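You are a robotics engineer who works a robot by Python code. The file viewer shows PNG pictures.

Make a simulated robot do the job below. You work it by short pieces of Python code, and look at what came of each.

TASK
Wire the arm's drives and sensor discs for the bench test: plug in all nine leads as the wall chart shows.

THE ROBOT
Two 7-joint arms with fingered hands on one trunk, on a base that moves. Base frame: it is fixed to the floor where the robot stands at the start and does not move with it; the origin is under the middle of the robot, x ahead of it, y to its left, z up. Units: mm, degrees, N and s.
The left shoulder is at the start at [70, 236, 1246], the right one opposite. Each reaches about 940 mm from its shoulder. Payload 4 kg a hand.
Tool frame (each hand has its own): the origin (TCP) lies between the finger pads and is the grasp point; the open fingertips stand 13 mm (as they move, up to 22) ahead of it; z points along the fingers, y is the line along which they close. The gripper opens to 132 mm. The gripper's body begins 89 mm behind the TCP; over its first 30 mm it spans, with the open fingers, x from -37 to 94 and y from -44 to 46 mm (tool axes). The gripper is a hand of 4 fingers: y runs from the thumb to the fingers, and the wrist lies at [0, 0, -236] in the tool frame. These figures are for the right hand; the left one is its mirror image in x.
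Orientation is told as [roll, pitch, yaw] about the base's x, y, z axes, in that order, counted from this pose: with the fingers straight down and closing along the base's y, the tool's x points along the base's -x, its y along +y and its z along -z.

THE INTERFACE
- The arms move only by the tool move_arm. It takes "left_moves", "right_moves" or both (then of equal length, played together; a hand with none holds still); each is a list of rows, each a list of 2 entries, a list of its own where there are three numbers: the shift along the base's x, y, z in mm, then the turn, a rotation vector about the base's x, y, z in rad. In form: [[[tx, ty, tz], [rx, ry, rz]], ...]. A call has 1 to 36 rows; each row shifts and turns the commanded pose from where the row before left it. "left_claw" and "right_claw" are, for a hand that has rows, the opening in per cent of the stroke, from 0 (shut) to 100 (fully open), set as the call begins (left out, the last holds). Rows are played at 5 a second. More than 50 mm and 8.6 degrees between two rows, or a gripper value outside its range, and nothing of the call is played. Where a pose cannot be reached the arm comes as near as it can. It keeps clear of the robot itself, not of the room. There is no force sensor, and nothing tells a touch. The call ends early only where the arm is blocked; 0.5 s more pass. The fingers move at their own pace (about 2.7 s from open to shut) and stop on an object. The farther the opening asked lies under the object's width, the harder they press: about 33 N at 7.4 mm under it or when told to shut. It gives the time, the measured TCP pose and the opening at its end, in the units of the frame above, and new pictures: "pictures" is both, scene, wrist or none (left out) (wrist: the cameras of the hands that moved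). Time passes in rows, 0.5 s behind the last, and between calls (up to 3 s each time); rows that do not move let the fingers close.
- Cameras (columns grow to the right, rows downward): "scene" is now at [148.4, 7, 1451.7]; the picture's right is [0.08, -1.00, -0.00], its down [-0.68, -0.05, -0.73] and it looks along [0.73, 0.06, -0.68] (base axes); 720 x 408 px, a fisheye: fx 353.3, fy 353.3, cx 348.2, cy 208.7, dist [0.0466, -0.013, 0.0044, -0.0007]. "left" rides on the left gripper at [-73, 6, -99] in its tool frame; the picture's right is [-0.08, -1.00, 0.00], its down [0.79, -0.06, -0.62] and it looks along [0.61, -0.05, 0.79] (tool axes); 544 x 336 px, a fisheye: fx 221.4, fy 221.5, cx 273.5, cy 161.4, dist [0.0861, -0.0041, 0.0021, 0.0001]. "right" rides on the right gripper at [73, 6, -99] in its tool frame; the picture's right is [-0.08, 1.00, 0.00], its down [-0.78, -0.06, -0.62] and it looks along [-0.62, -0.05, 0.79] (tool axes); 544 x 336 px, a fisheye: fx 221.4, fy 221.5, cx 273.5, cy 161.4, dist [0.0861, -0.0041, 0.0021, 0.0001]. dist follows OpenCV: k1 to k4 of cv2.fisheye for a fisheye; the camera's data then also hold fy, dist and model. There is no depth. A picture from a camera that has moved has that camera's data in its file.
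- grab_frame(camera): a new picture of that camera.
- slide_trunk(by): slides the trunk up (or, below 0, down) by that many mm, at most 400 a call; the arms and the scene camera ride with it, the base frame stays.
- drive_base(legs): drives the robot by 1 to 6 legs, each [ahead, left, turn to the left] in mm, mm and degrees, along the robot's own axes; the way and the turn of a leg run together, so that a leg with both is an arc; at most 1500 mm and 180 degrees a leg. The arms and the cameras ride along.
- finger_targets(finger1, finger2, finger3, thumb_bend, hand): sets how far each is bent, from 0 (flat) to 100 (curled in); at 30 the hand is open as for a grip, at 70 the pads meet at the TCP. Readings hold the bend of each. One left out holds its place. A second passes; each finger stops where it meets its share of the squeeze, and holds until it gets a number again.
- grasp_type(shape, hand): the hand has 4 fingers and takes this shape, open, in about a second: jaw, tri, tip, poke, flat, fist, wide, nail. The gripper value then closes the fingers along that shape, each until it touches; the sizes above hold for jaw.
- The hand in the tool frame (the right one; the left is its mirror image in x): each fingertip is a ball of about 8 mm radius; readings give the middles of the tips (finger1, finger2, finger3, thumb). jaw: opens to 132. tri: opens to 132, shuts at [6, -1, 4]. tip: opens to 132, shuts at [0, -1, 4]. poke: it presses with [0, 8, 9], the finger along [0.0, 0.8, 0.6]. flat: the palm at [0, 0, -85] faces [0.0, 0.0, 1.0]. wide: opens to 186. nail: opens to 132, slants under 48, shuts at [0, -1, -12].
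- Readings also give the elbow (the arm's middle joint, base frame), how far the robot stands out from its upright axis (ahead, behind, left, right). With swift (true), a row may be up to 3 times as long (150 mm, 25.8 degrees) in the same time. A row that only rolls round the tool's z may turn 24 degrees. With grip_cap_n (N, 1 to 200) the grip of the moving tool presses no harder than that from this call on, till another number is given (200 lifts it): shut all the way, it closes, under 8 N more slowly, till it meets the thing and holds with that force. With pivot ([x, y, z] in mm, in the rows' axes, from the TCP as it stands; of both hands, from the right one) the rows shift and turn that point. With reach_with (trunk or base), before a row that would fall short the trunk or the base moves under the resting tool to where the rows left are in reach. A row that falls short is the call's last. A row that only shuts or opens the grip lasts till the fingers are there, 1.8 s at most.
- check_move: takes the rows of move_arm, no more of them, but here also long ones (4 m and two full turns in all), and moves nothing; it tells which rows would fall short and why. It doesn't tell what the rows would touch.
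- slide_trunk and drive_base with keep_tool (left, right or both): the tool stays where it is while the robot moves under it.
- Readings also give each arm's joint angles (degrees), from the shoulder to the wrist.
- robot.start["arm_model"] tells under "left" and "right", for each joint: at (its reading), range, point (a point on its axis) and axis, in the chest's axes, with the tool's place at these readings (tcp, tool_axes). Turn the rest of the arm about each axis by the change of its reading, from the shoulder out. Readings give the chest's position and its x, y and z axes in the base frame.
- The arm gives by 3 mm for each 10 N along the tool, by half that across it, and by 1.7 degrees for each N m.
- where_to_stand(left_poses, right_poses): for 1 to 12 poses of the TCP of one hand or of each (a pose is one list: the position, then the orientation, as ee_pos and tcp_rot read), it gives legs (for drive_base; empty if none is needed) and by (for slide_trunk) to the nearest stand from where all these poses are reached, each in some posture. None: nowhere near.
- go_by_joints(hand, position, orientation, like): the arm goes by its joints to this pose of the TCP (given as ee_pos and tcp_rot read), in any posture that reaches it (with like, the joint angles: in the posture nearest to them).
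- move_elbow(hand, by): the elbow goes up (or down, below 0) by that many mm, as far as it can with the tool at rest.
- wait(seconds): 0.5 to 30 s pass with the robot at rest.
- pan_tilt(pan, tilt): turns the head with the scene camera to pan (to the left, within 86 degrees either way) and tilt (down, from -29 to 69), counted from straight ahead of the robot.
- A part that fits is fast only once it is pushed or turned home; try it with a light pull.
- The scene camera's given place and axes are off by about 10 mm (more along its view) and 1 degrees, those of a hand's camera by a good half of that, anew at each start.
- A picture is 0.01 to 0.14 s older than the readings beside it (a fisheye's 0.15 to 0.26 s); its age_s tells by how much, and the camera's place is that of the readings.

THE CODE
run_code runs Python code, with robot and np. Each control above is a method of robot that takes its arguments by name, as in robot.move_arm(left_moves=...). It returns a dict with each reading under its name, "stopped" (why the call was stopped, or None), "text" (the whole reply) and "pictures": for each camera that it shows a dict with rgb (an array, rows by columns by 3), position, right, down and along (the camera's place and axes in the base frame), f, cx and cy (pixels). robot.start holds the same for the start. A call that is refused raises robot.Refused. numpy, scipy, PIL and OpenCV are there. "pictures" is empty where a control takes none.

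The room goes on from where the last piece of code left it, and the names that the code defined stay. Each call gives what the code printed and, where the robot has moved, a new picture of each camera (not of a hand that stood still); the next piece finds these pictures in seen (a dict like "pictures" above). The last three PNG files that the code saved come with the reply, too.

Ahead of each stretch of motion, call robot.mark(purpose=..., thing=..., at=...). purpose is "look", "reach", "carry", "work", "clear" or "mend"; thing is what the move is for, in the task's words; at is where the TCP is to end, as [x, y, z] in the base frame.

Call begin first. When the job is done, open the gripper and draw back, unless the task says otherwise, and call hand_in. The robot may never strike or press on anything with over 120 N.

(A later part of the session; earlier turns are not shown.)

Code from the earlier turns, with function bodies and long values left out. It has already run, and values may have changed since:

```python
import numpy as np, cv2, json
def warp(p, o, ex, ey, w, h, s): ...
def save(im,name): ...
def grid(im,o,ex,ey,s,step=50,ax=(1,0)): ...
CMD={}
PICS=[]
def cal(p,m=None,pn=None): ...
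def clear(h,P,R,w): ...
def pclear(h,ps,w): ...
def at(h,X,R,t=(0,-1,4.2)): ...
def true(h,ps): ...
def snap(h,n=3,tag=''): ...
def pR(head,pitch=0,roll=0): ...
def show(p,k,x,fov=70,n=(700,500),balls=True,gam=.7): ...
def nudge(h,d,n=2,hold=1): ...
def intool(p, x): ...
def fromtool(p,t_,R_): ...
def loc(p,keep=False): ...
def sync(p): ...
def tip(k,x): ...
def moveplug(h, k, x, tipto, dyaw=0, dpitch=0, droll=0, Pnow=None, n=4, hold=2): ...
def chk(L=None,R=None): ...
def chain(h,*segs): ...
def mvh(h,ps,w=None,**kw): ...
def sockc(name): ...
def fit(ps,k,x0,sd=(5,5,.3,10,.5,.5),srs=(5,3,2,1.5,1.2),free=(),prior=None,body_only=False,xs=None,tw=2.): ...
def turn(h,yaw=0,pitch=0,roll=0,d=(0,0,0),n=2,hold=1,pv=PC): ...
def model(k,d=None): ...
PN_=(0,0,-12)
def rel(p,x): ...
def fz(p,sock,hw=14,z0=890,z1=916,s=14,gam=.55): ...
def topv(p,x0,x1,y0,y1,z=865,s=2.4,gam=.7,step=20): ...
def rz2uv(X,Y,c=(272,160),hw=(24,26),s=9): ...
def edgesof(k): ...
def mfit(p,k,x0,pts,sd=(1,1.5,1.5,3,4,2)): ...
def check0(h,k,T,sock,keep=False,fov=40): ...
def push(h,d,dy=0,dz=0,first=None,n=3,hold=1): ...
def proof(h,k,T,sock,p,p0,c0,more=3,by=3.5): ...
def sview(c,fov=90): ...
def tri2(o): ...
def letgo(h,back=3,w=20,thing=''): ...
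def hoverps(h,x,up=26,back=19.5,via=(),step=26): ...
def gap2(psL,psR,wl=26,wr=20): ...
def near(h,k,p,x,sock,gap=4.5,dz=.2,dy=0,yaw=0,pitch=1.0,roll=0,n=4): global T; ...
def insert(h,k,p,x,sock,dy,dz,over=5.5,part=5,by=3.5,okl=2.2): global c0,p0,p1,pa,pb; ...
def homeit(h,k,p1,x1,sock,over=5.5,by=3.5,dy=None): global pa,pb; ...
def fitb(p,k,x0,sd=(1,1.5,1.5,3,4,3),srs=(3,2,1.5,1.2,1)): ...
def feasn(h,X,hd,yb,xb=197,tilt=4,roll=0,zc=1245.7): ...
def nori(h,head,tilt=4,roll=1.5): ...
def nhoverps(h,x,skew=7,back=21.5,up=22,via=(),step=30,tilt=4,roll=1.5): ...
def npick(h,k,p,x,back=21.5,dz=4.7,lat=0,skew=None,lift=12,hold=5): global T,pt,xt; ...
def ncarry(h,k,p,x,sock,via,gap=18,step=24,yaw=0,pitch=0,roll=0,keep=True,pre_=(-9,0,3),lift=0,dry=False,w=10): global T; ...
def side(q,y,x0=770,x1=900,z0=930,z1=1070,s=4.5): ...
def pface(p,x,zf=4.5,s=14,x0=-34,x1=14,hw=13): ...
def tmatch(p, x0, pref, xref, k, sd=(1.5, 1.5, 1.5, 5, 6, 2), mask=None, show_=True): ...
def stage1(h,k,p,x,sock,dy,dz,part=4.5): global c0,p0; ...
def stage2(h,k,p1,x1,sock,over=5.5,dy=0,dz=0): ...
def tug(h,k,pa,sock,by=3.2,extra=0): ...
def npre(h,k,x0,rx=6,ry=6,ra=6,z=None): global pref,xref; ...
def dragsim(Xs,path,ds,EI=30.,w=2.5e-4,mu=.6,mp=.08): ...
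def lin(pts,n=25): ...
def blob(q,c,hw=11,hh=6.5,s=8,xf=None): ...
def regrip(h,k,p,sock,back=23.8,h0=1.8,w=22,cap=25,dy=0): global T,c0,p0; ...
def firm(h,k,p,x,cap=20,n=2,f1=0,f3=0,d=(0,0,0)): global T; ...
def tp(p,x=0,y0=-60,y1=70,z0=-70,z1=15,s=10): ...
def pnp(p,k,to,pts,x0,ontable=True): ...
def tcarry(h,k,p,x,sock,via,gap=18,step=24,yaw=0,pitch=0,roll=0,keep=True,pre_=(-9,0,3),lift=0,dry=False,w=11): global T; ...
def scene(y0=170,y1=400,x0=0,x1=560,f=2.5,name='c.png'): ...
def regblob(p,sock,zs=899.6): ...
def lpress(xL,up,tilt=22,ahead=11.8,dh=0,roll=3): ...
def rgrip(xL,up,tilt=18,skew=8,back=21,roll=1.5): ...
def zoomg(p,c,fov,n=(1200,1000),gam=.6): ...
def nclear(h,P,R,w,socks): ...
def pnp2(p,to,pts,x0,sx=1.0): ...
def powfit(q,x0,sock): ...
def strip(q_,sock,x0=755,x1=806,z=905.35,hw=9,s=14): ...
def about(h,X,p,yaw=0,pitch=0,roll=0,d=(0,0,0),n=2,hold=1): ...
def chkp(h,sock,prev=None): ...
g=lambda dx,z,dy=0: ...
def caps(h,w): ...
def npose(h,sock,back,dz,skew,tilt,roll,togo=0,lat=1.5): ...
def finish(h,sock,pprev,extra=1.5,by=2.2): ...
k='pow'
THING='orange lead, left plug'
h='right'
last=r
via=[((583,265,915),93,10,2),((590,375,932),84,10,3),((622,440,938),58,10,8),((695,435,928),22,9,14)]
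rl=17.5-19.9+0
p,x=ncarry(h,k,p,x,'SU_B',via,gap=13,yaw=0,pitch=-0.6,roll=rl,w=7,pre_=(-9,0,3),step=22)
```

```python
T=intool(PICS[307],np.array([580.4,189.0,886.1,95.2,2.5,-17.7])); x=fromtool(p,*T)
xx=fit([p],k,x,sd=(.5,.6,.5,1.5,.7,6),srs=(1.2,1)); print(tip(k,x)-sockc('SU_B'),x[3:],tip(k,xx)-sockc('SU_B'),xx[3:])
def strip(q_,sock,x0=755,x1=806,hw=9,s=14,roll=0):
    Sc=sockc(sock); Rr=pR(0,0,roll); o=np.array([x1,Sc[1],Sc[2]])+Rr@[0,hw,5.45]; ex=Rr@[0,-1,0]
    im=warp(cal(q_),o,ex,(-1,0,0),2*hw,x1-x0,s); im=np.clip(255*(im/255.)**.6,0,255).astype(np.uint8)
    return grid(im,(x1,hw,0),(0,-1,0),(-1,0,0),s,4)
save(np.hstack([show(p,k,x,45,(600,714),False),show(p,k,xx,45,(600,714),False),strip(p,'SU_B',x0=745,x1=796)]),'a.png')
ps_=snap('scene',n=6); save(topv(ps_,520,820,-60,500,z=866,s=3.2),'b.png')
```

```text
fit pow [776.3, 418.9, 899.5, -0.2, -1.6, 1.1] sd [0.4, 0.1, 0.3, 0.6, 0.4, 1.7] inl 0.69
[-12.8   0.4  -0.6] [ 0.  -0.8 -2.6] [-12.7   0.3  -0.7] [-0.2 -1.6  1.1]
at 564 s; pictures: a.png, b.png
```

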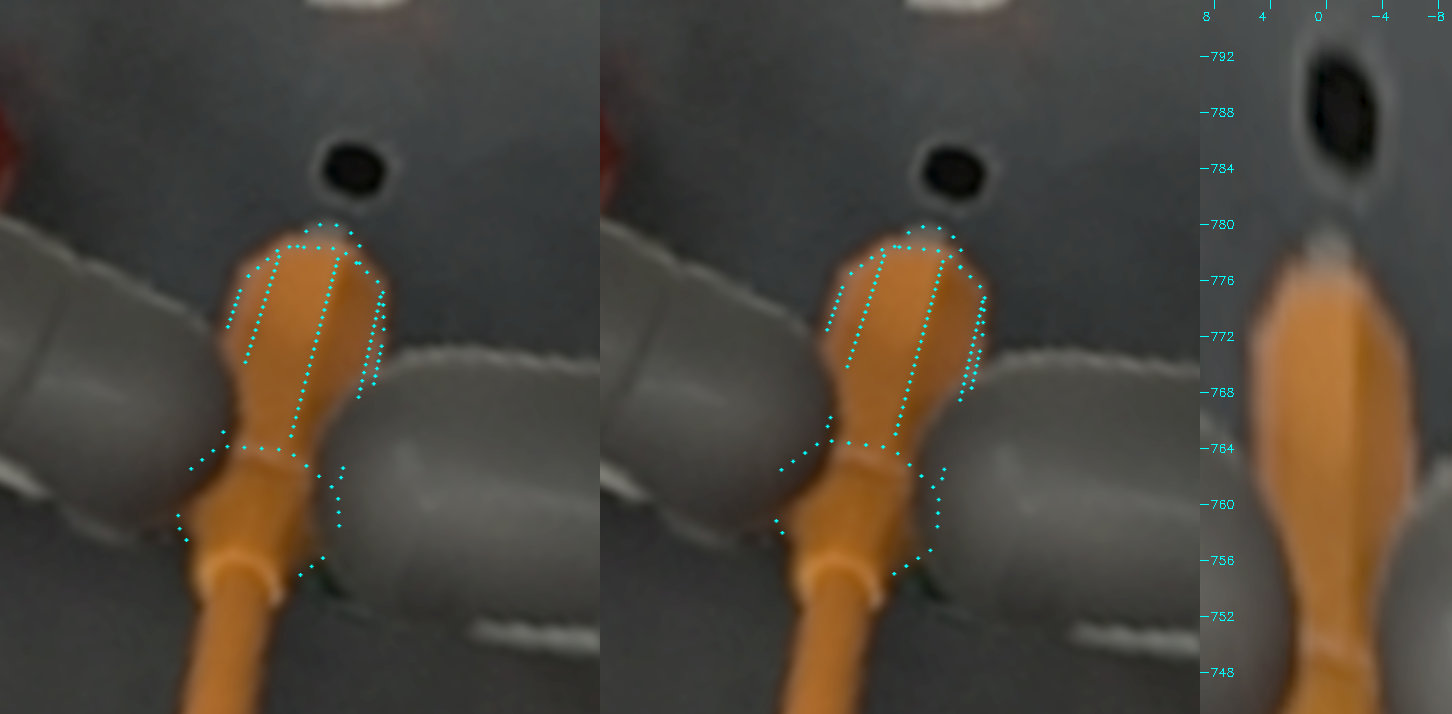

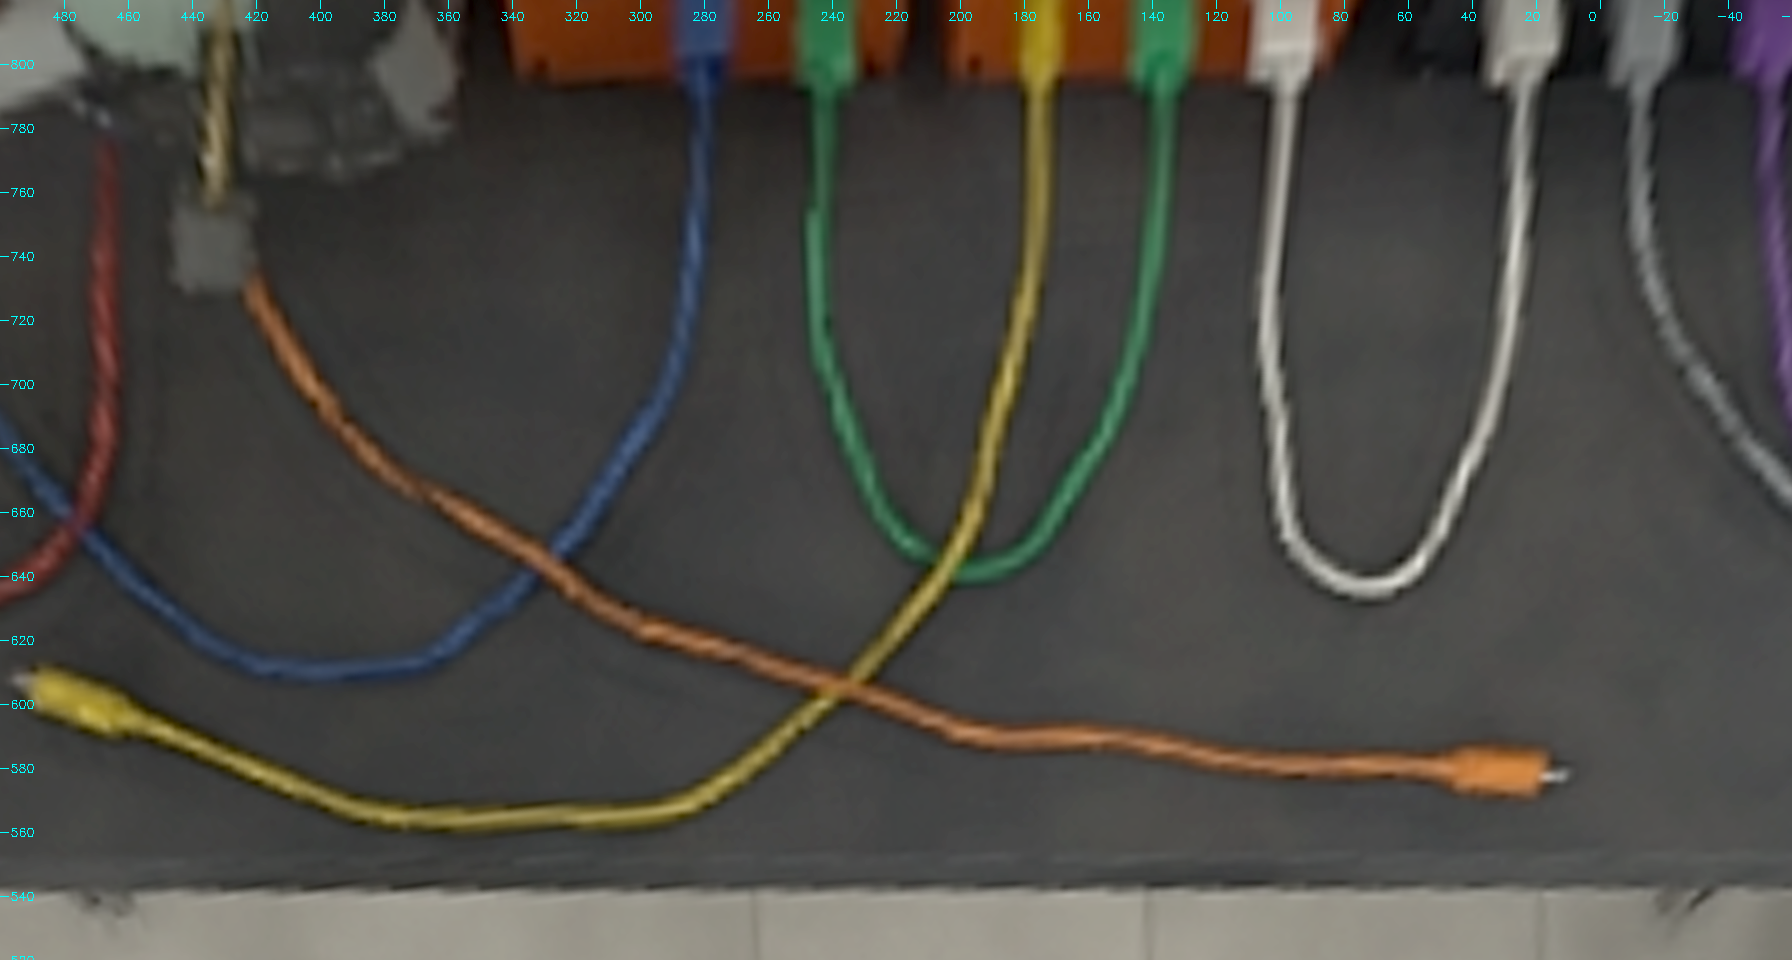

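```python
x=fromtool(p,*T); x[5]=0.5
p,x=near(h,k,p,x,'SU_B',gap=2.0,dz=0.1,dy=0.05,yaw=0.2,pitch=-1.4,roll=x[5],n=3)
save(np.hstack([fz(p,'SU_B',hw=12,z0=880.25,z1=910,s=24),strip(p,'SU_B')]),'b.png')
```

```text
loc 310 n 44 [-0.65, -0.48, -0.17, 0.0, -0.12, 0.01] med 0.09
hand [766.4 421.3 890.8] tip off socket [-2.3 -0.6 -1.6] ypr [ 0.  -1.5  0.4] tips [[0.4, 9.1, -11.4], [-0.2, -13.5, -13.1]]
at 565 s; pictures: scene, right, a.png, b.png
```

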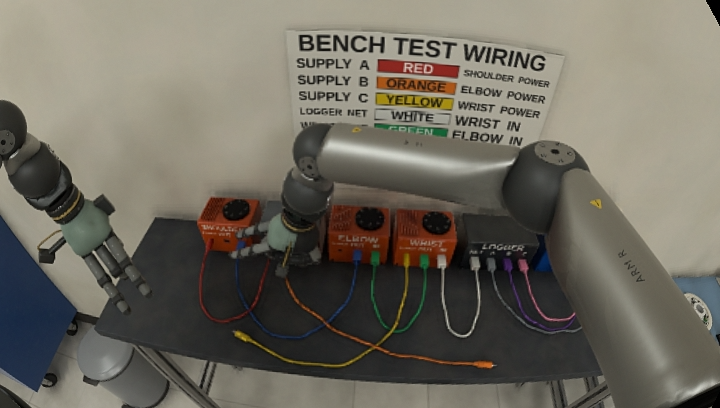

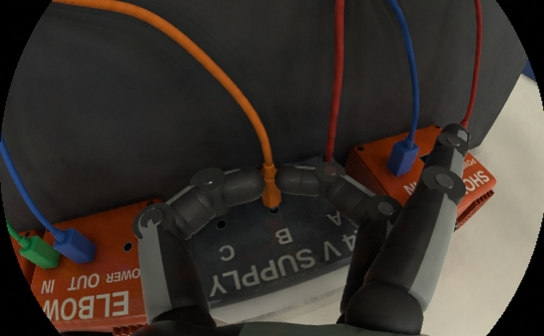

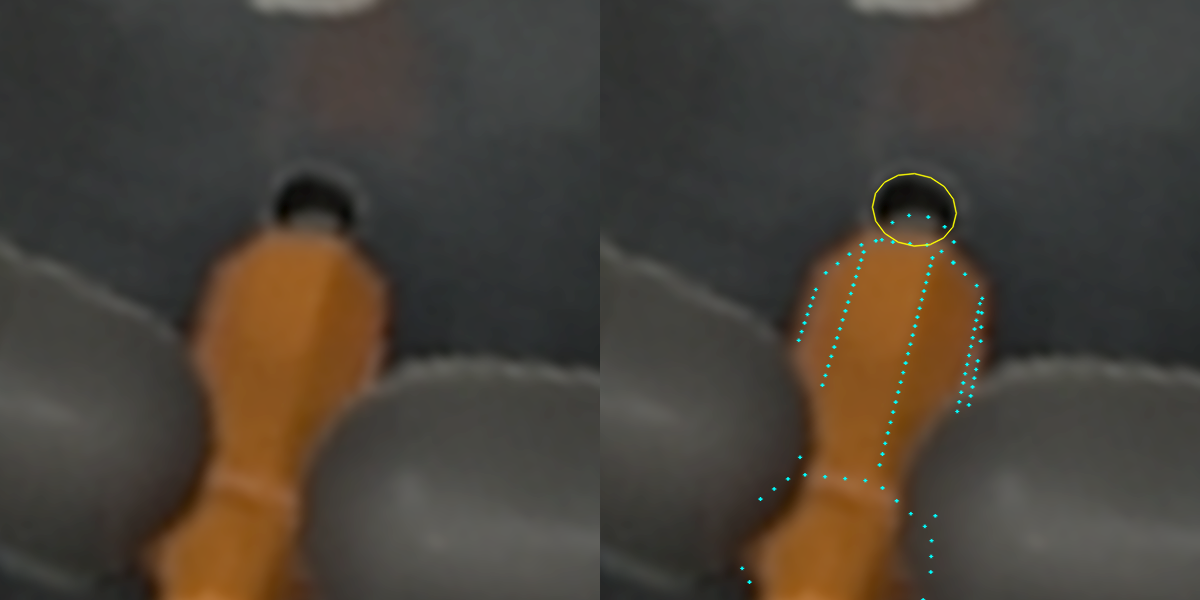

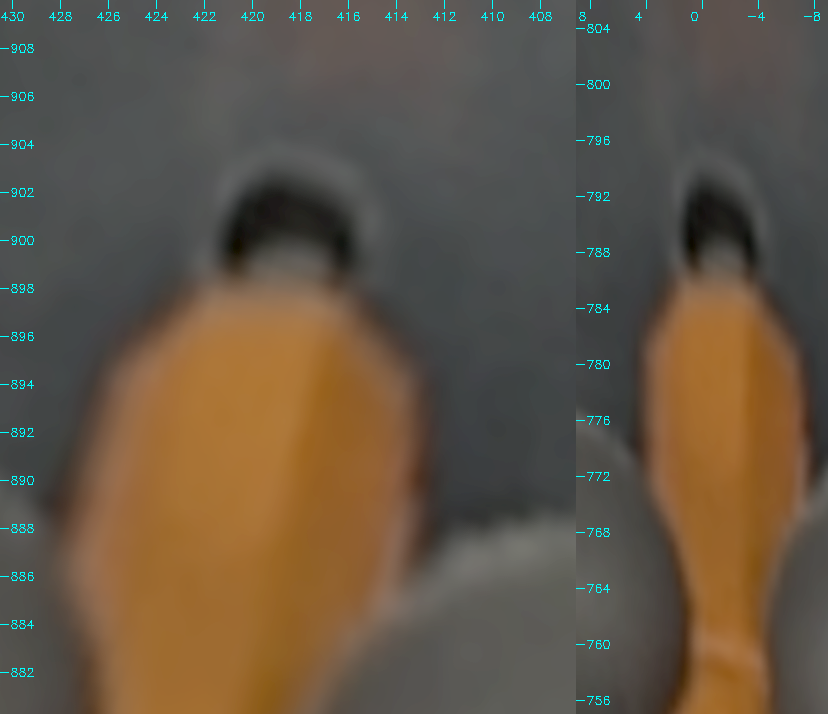

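```python
print(last['chest position'])
mvh(h,nudge(h,(0.8,0.55,1.6),2,1),quiet=True); p,x=check0(h,k,T,'SU_B'); print(last['chest position'])
save(np.hstack([fz(p,'SU_B',hw=12,z0=880.25,z1=910,s=24),strip(p,'SU_B')]),'b.png')
```

```text
[204.6, 254.6, 1242.9]
loc 311 n 47 [0.16, 0.06, -0.54, -0.06, -0.09, -0.01] med 0.09
hand [766.4 422.3 892.1] tip off socket [-2.4  0.4 -0.2] ypr [ 0.  -1.4  0.4] tips [[0.4, 9.1, -11.4], [0.7, -13.4, -12.7]]
[204.5, 254.3, 1242.9]
at 566 s; pictures: scene, a.png, b.png
```

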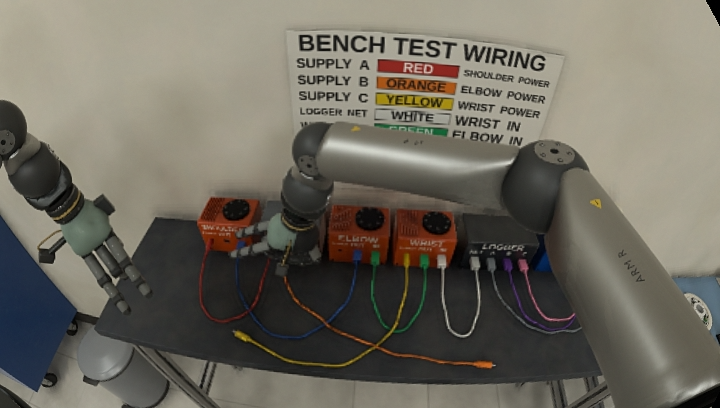

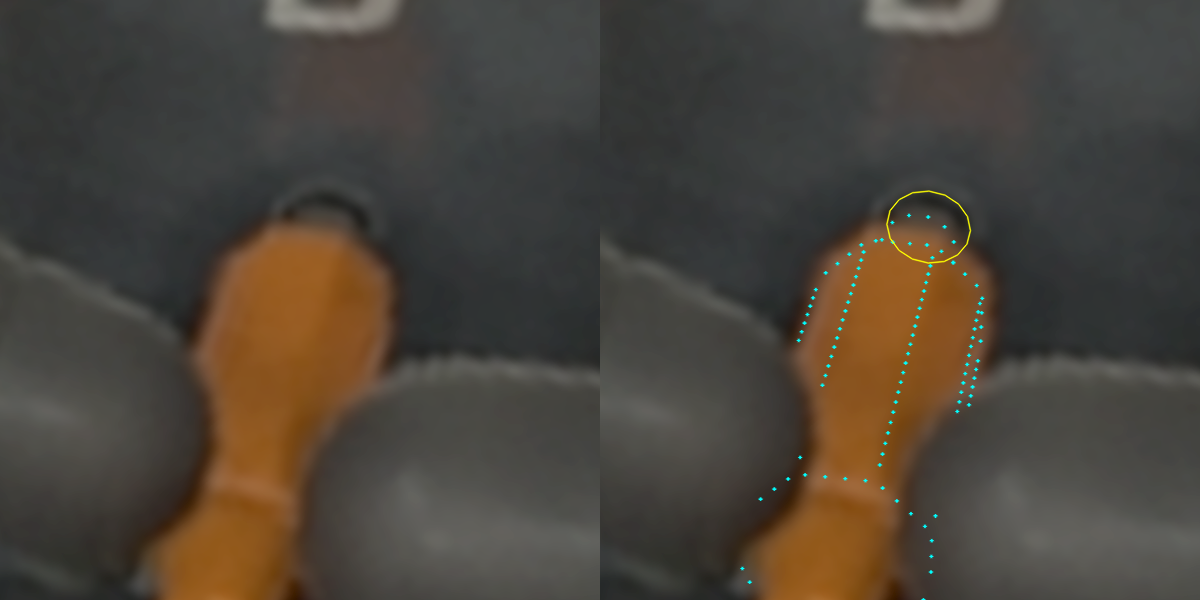

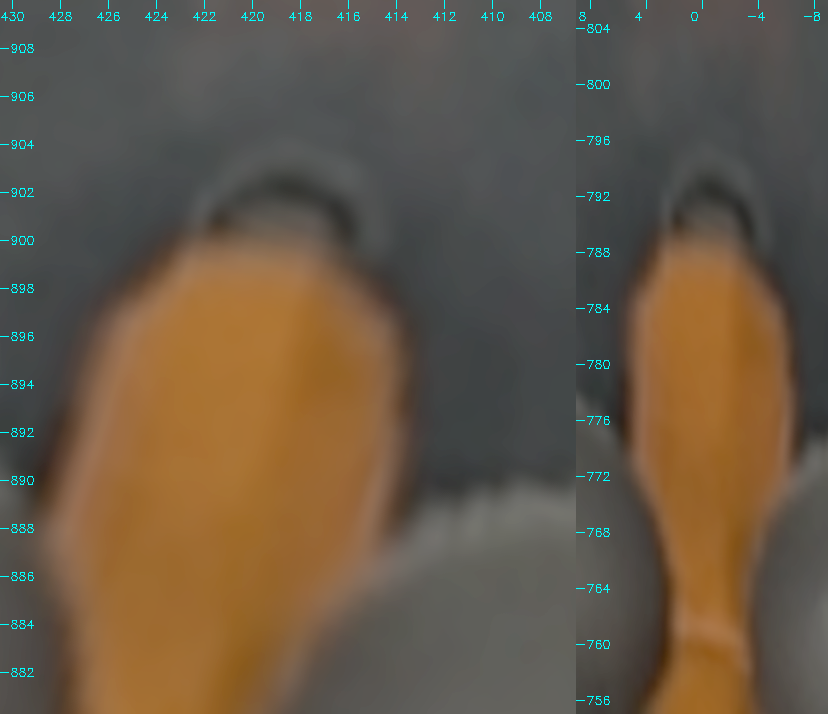

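```python
xx=fit([p],k,x+[0,-.2,.3,0,1.2,0],sd=(.4,.6,.5,1.5,.6,6),srs=(1.2,1)); print(tip(k,xx)-sockc('SU_B')); x=xx; T=intool(p,x)
e=tip(k,x)-sockc('SU_B')
p0=p; ps=moveplug(h,k,x,sockc('SU_B')+[-.8,0,0],dyaw=0.2-x[3],dpitch=-2.0,Pnow=p['P'],n=2,hold=0)
c0=CMD[h][0].copy(); P_,R_=ps[-1]; ps+=[(P_+[1.7,0,0],R_),(P_+[3.4,0,.2],R_),(P_+[5,0,.5],R_),(P_+[5,0,.5],R_)]
mvh(h,ps,quiet=True); print('free offset',p0['P']-c0); p1=chkp(h,'SU_B',p); print(nclear(h,p1['P'],p1['R'],6.5,{'SU_A':'pow'}),tip(k,fromtool(p1,*T))-sockc('SU_B'))
```

```text
fit pow [786.6, 418.7, 900.2, -0.4, -0.4, 2.3] sd [0.4, 0.1, 0.3, 0.6, 0.5, 2.2] inl 0.50
[-2.4  0.2  0.2]
free offset [ 0.2  0.2 -2.1]
loc 312 n 45 [-0.41, 0.24, -1.38, -0.13, -0.03, 0.06] med 0.1
hand [770.3 422.5 894.5] [17.3 -5.9 -0.1] pinch [768.6 416.8 905.3] [[0.4, 9.1, -11.4], [0.7, -13.4, -12.7]] true-cmd [-2.2  0.9 -1. ]
{'finger SU_A': np.float64(4.7)} [1.8 0.5 1.5]
at 567 s; pictures: scene, right, b.png
```

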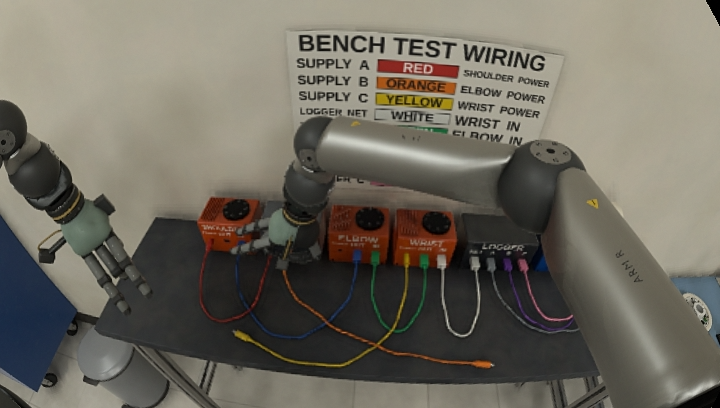

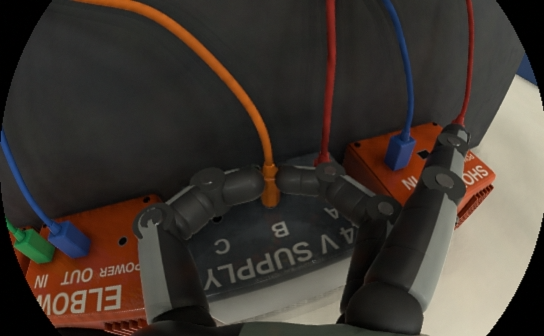

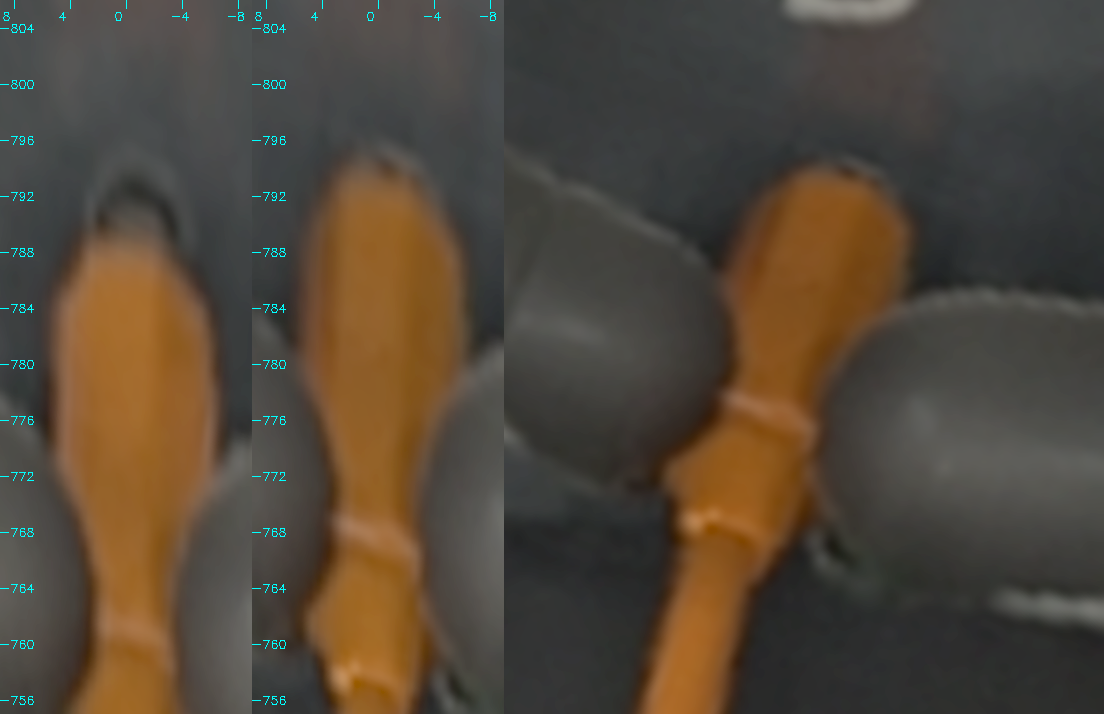

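```python
P_,R_=CMD[h]
ps=[(P_+[.8,-.2,-.8],R_),(P_+[2.5,-.3,-.8],R_),(P_+[4.5,-.3,-.7],R_),(P_+[4.5,-.3,-.7],R_)]
mvh(h,ps,quiet=True); p2=chkp(h,'SU_B',p1); print(nclear(h,p2['P'],p2['R'],6.5,{'SU_A':'pow'}),clear(h,p2['P'],p2['R'],6.5))
```

```text
loc 313 n 46 [0.81, -0.87, -2.02, -0.15, -0.13, 0.12] med 0.13
hand [772.  422.4 893.8] [17.3 -5.9  0.1] pinch [770.4 416.8 904.6] [[0.4, 9.1, -11.4], [0.7, -13.4, -12.7]] true-cmd [-4.9  1.1 -1. ]
{'finger SU_A': np.float64(3.8)} {'thumb': (np.float64(17.0), np.float64(29.3)), 'finger': (np.float64(19.6), np.float64(39.2)), 'rear': (np.float64(45.5), np.float64(64.6)), 'front': (np.float64(-0.3), np.float64(69.3)), 'cam': (np.float64(102.6), np.float64(105.0)), 'palm': (np.float64(15.5), np.float64(106.9))}
at 568 s; pictures: scene, b.png
```

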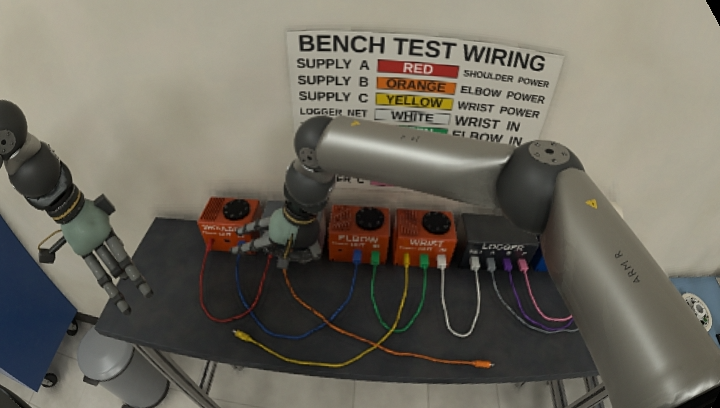

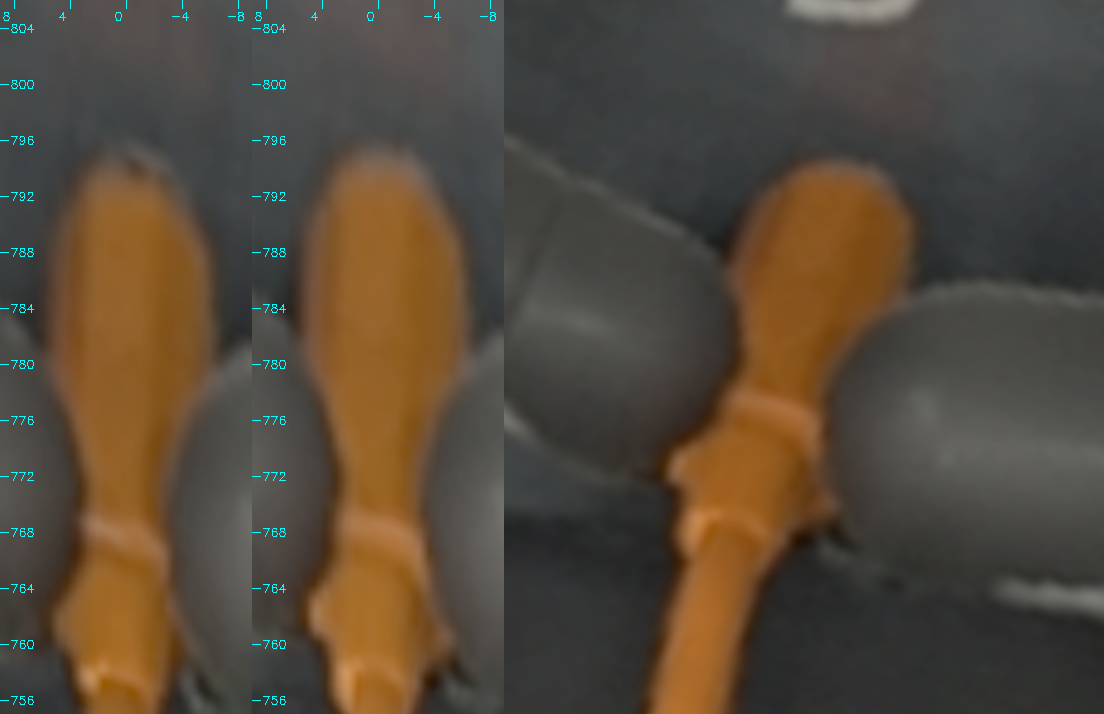

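```python
P_,R_=CMD[h]
ps=[(P_+[1.5,0,-.3],R_),(P_+[3.3,0,-.4],R_),(P_+[5,0,-.4],R_),(P_+[5,0,-.4],R_)]
mvh(h,ps,quiet=True); p3=chkp(h,'SU_B',p2)
```

```text
loc 314 n 44 [-0.48, -0.96, -0.94, -0.03, -0.08, 0.03] med 0.11
hand [775.2 422.4 893.2] [17.3 -6.3  0.9] pinch [773.5 416.7 904. ] [[0.4, 9.1, -11.4], [0.7, -13.4, -12.7]] true-cmd [-6.8  1.  -1.2]
at 569 s; pictures: scene, right, b.png
```

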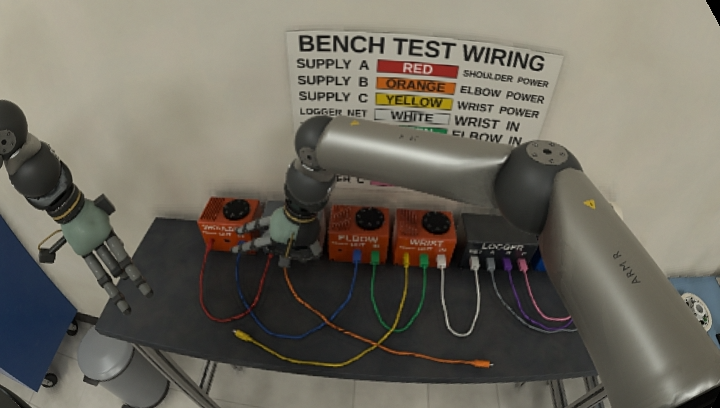

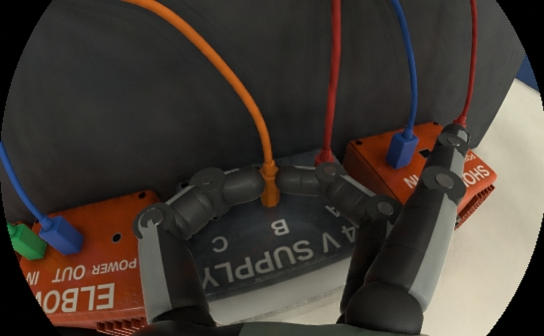

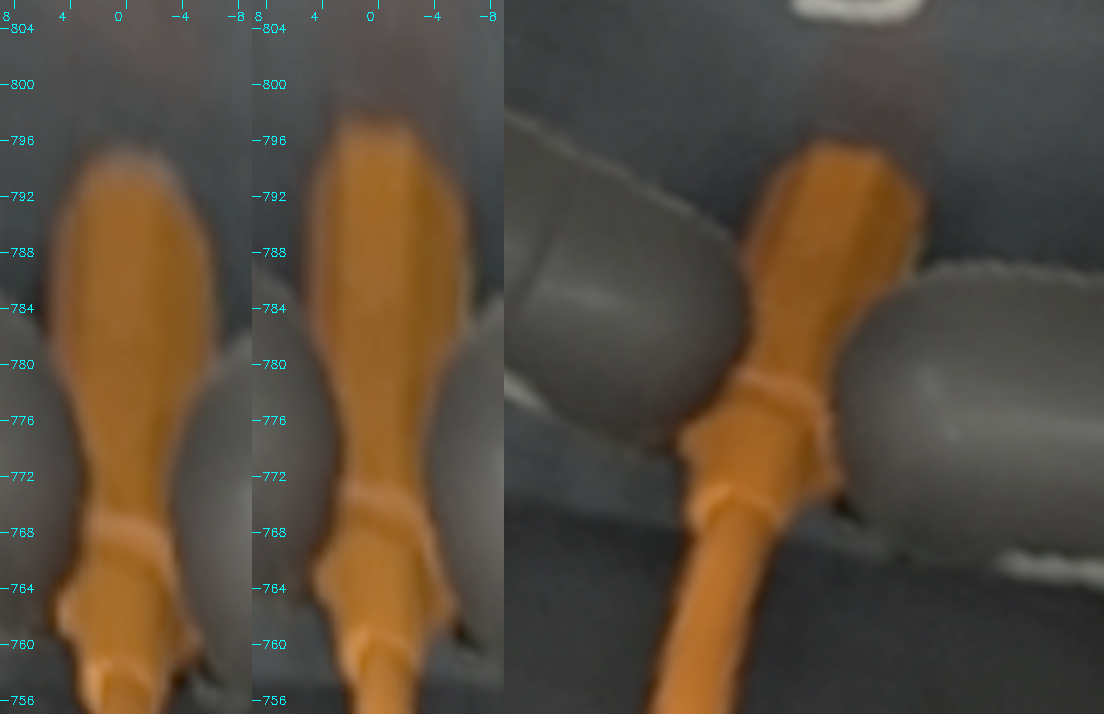

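```python
pa,pb=finish(h,'SU_B',p3)
```

```text
loc 315 n 44 [0.5, 0.97, -1.08, -0.14, -0.07, 0.0] med 0.12
hand [776.1 422.2 893.1] [17.4 -6.5  1.4] pinch [774.5 416.5 903.8] [[0.4, 9.1, -11.4], [0.7, -13.4, -12.7]] true-cmd [-7.3  0.9 -1.4]
deflection [-7.5  0.7  0.8]
loc 316 n 44 [0.15, 0.68, 0.11, -0.11, 0.03, -0.0] med 0.1
hand [775.3 422.2 893.6] [17.3 -6.5  1. ] pinch [773.7 416.6 904.4] [[0.4, 9.1, -11.4], [0.7, -13.4, -12.7]] true-cmd [ 1.6  0.2 -1.6]
pull: hand moved [-0.8  0.   0.6] left over [1.4 0.  0.6]
at 571 s; pictures: scene, b.png, c.png
```

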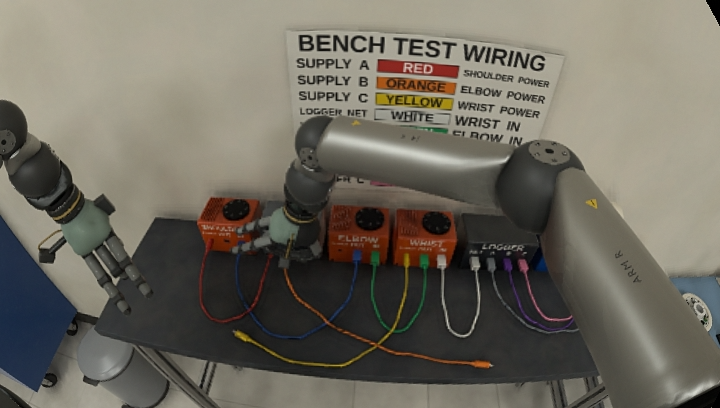

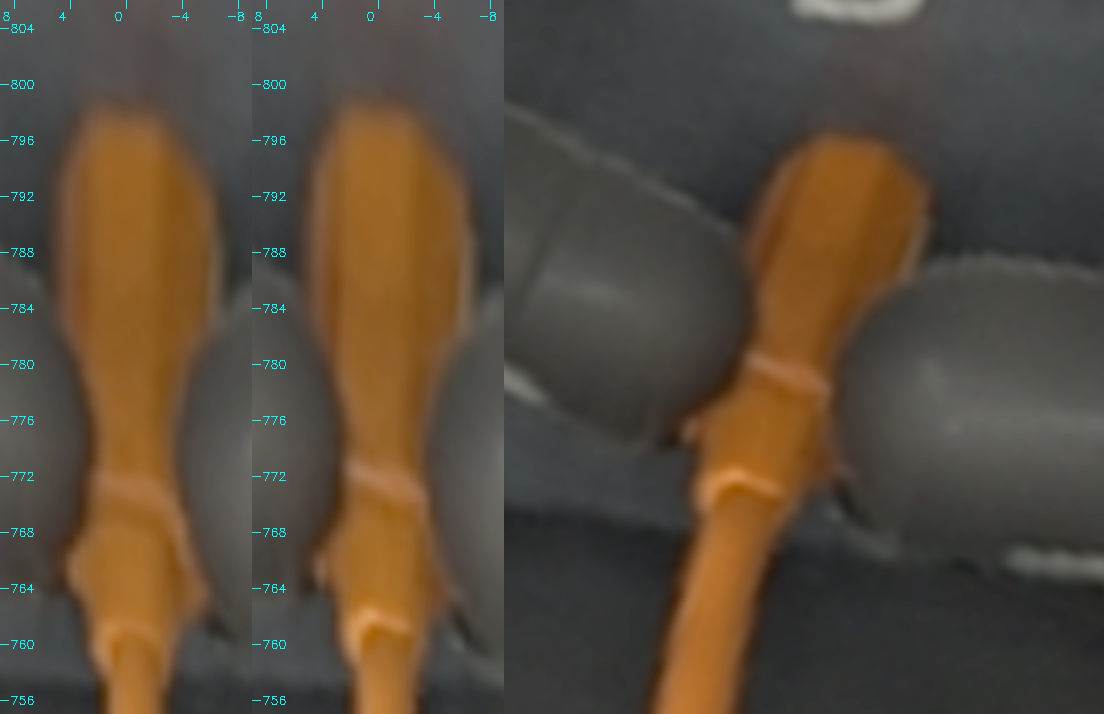

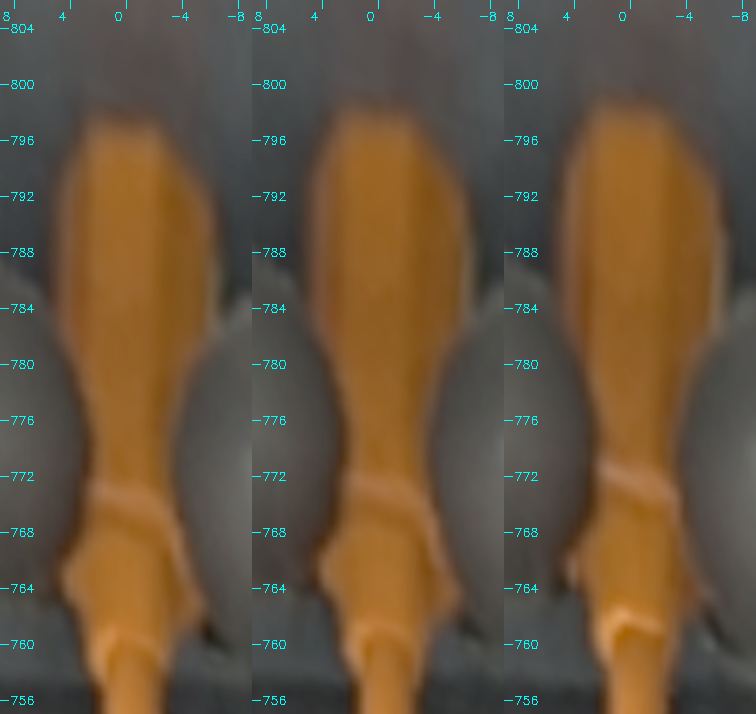

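```python
THING='yellow lead, left plug'
xy=np.array([606,489,866.2,73,0,0.])
def release(h,w=17,thing=None):
    P_,R_=CMD[h]; robot.mark(purpose='clear',thing=thing or THING,at=list(P_+[-30,0,45]))
    r=mvh(h,[(P_+[1,0,.5],R_),(P_+[1,0,1.5],R_)],w=w,quiet=True); print(r[h+'_grip_width'],r[h+'_bend'])
sv=CMD[h]; P_,R_=sv; CMD[h]=(P_+[1,0,1.5],R_)
pre_ps=chain(h,([(P_+[-6,-3,17],R_)],9)); CMD[h]=pre_ps[-1]
ps,G=nhoverps(h,xy,skew=3,back=23,up=20,via=[at(h,(730,420,950),nori(h,12,8,12),PN_),at(h,(640,450,940),nori(h,55,12,4),PN_)],step=32,tilt=14,roll=0); ps=pre_ps+ps+[ps[-1]]; CMD[h]=sv
pclear(h,true(h,ps),22); print(len(ps)); ok=chk(R=ps); print(ok, gap2([CMD['left']],ps,22,22).min())
if ok:
    release(h,17,'orange lead, left plug'); robot.mark(purpose='reach',thing=THING,at=list(G)); mvh(h,ps,22); p,x=npre(h,k,xy)
    save(topv(p,540,700,400,560,z=864,s=5,step=10),'b.png')
```

```text
clear (box,table) {'thumb': (16.3, 19.6), 'finger': (19.5, 20.0), 'rear': (45.3, 14.9), 'front': (-0.4, 26.1), 'cam': (105.1, 82.4), 'palm': (25.1, 101.3)}
16
True 77.0
7.1 [3.0, 73.0, 1.0, 56.0]
t 575.2 stopped None base [205.0, 252.8, -0.5] chest [205.0, 255.7, 1244.6]
right [599.1, 471.1, 876.4] [0.0, -13.9, 75.7] w 21.1 q [97.5, -14.5, -108.9, 89.8, -56.9, 0.4, 29.1]
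 err right [ 0.4  1.2 -0.6] [-0.1  0.  -0.3] None
loc 317 n 8 [0.07, 1.07, -0.55, -0.08, -0.05, -0.11] med 0.11
bias [ 1.1  1.6 -0.7]
fit pow [604.3, 485.4, 866.2, 71.4, -0.2, -5.3] sd [0.2, 0.4, 0.3, 0.3, 0.3, 2.0] inl 0.68
pinch in plug frame [-17.5  -0.3  21.7] plug ypr with hand upright [ -4.6 -14.   -6.3]
pinch [599.1 468.8 887.9] [[0.3, 19.4, -10.0], [-0.2, -20.0, -13.5]]
at 575 s; pictures: scene, right, a.png, b.png
```

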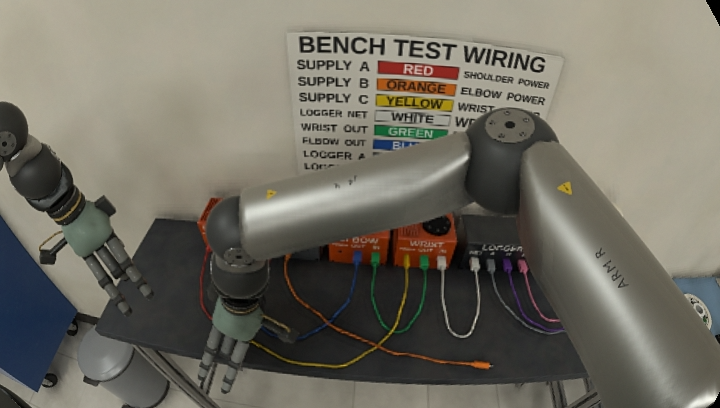

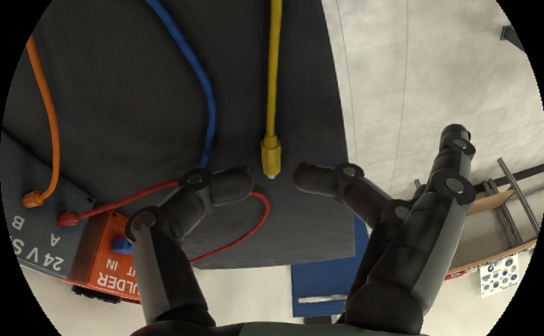

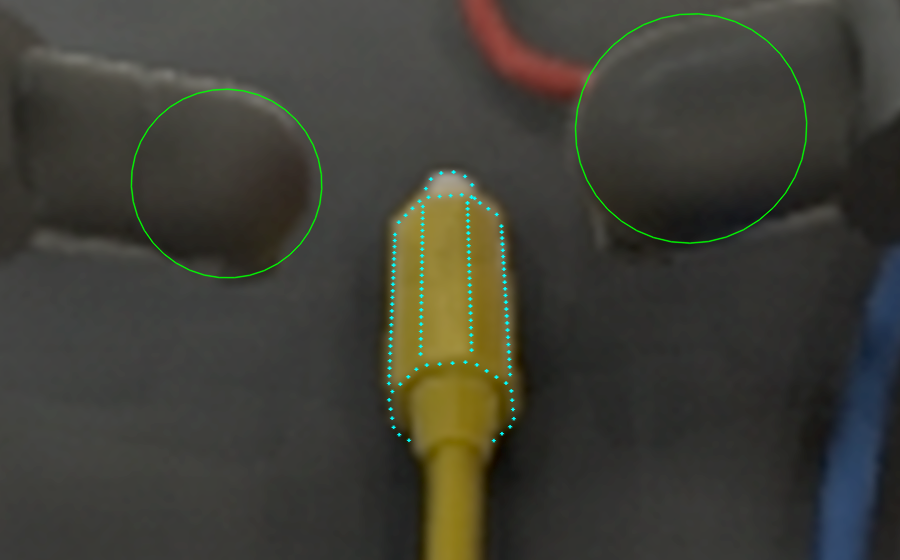

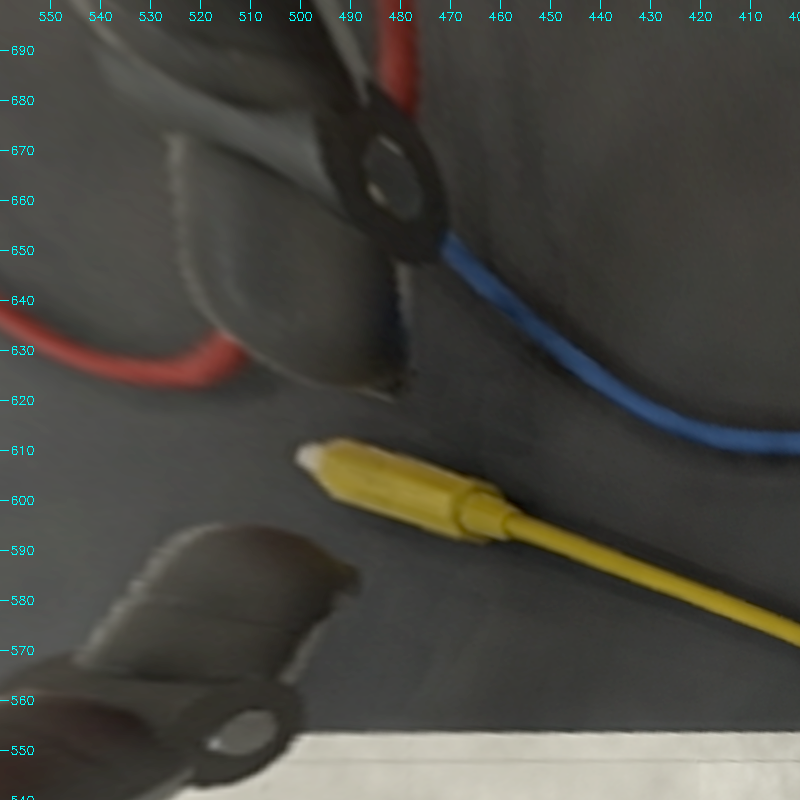

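```python
p,x=npick(h,k,p,x,back=23.3,dz=3.4,lat=3.5,skew=4,lift=10)
```

```text
down by [ -5.5  -4.4 -18.4] turn -0.47684400326949117
6.3 [18.0, 74.0, 16.0, 89.0]
loc 318 n 6 [0.41, 1.25, -0.23, -0.08, 0.0, -0.14] med 0.13
fit pow [602.6, 486.1, 866.1, 70.4, -0.7, -9.7] sd [0.5, 1.2, 0.7, 0.6, 0.5, 2.7] inl 0.68
pinch in plug frame [-23.2   0.4   5.1] plug ypr with hand upright [ -5.1 -14.4 -10.8]
6.3 [20.0, 74.0, 16.0, 89.0]
loc 319 n 8 [0.11, 0.71, -0.34, -0.05, -0.03, -0.08] med 0.11
fit pow [602.5, 486.1, 875.1, 70.4, -0.7, -9.9] sd [0.2, 0.6, 0.4, 0.5, 0.4, 2.1] inl 0.63
pinch in plug frame [-23.2   0.4   5.1] plug ypr with hand upright [ -5.  -14.4 -11. ]
at 579 s; pictures: scene, right, a.png
```

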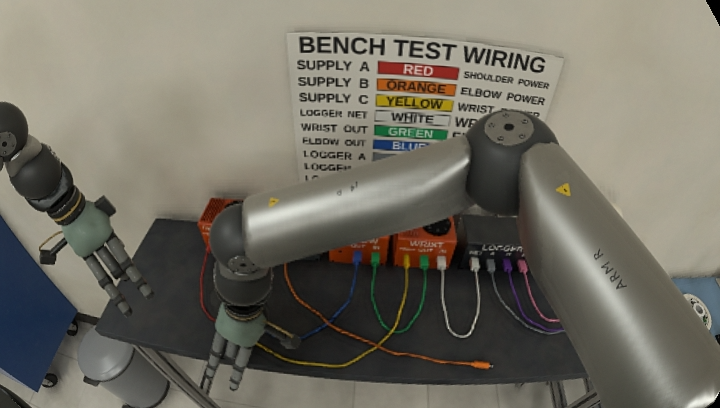

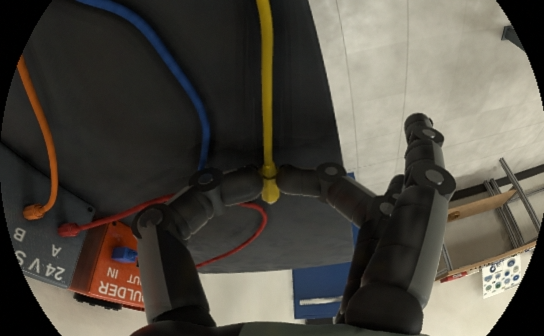

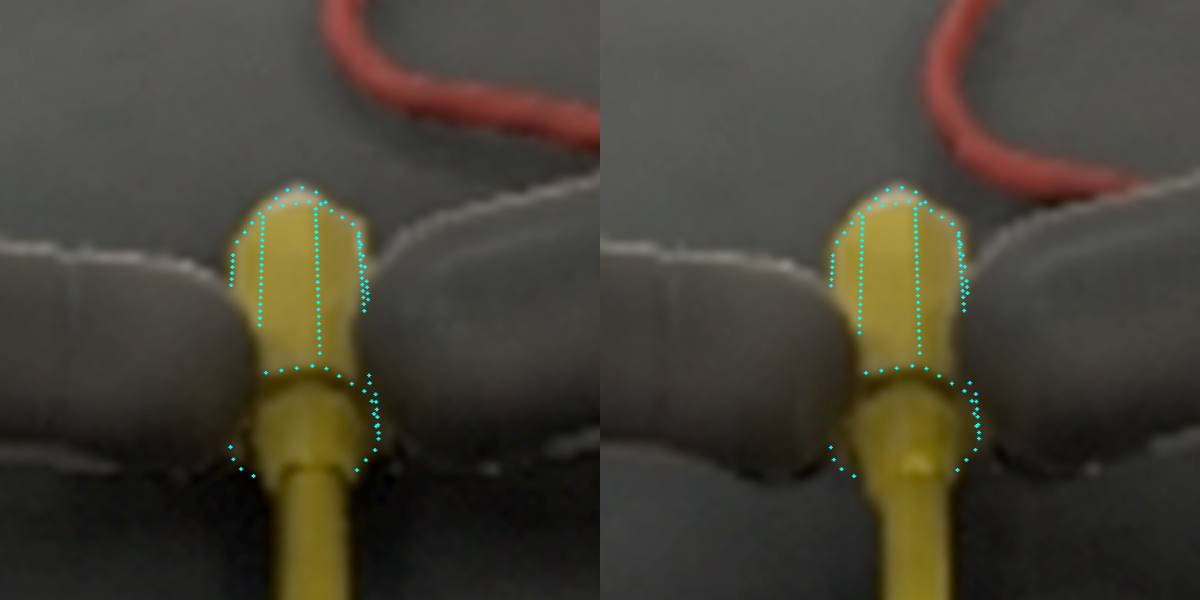

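```python
T=intool(p,x); c=p['P']+p['R']@np.array(PN_,float); print(c)
robot.mark(purpose='mend',thing=THING+': seat it deeper in the pinch',at=list(p['P']+[-4,0,-12]))
dz_=868.3-c[2]; mvh(h,turn(h,roll=0,d=(-4,1,dz_),n=3,hold=1,pv=PN_),quiet=True)
q_=snap(h); loc(q_); sync(q_); xq=fit([q_],k,np.r_[fromtool(q_,*T)[:2],866.2,fromtool(q_,*T)[3],0,-10],sd=(1.5,1.5,.4,3,1,10),srs=(2.5,2,1.5,1.2,1)); rel(q_,xq); print(q_['P']+q_['R']@np.array(PN_,float),q_['tips'][[1,3]].tolist(),last['right_grip_width'])
save(np.hstack([show(p,k,x,50,(600,600),False),show(q_,k,xq,50,(600,600),False)]),'a.png')
```

```text
[594.3 464.5 880.5]
loc 320 n 6 [0.31, 1.33, -0.44, -0.1, -0.02, -0.14] med 0.05
fit pow [598.8, 486.1, 866.1, 69.5, -0.0, -3.2] sd [0.3, 0.6, 0.3, 0.5, 0.5, 2.3] inl 0.62
pinch in plug frame [-22.2  -0.4   3.8] plug ypr with hand upright [ -6.  -13.8  -4.4]
[591.3 465.2 870. ] [[0.1, 8.6, -12.4], [0.9, -14.1, -13.3]] 6.9
at 580 s; pictures: scene, right, a.png
```

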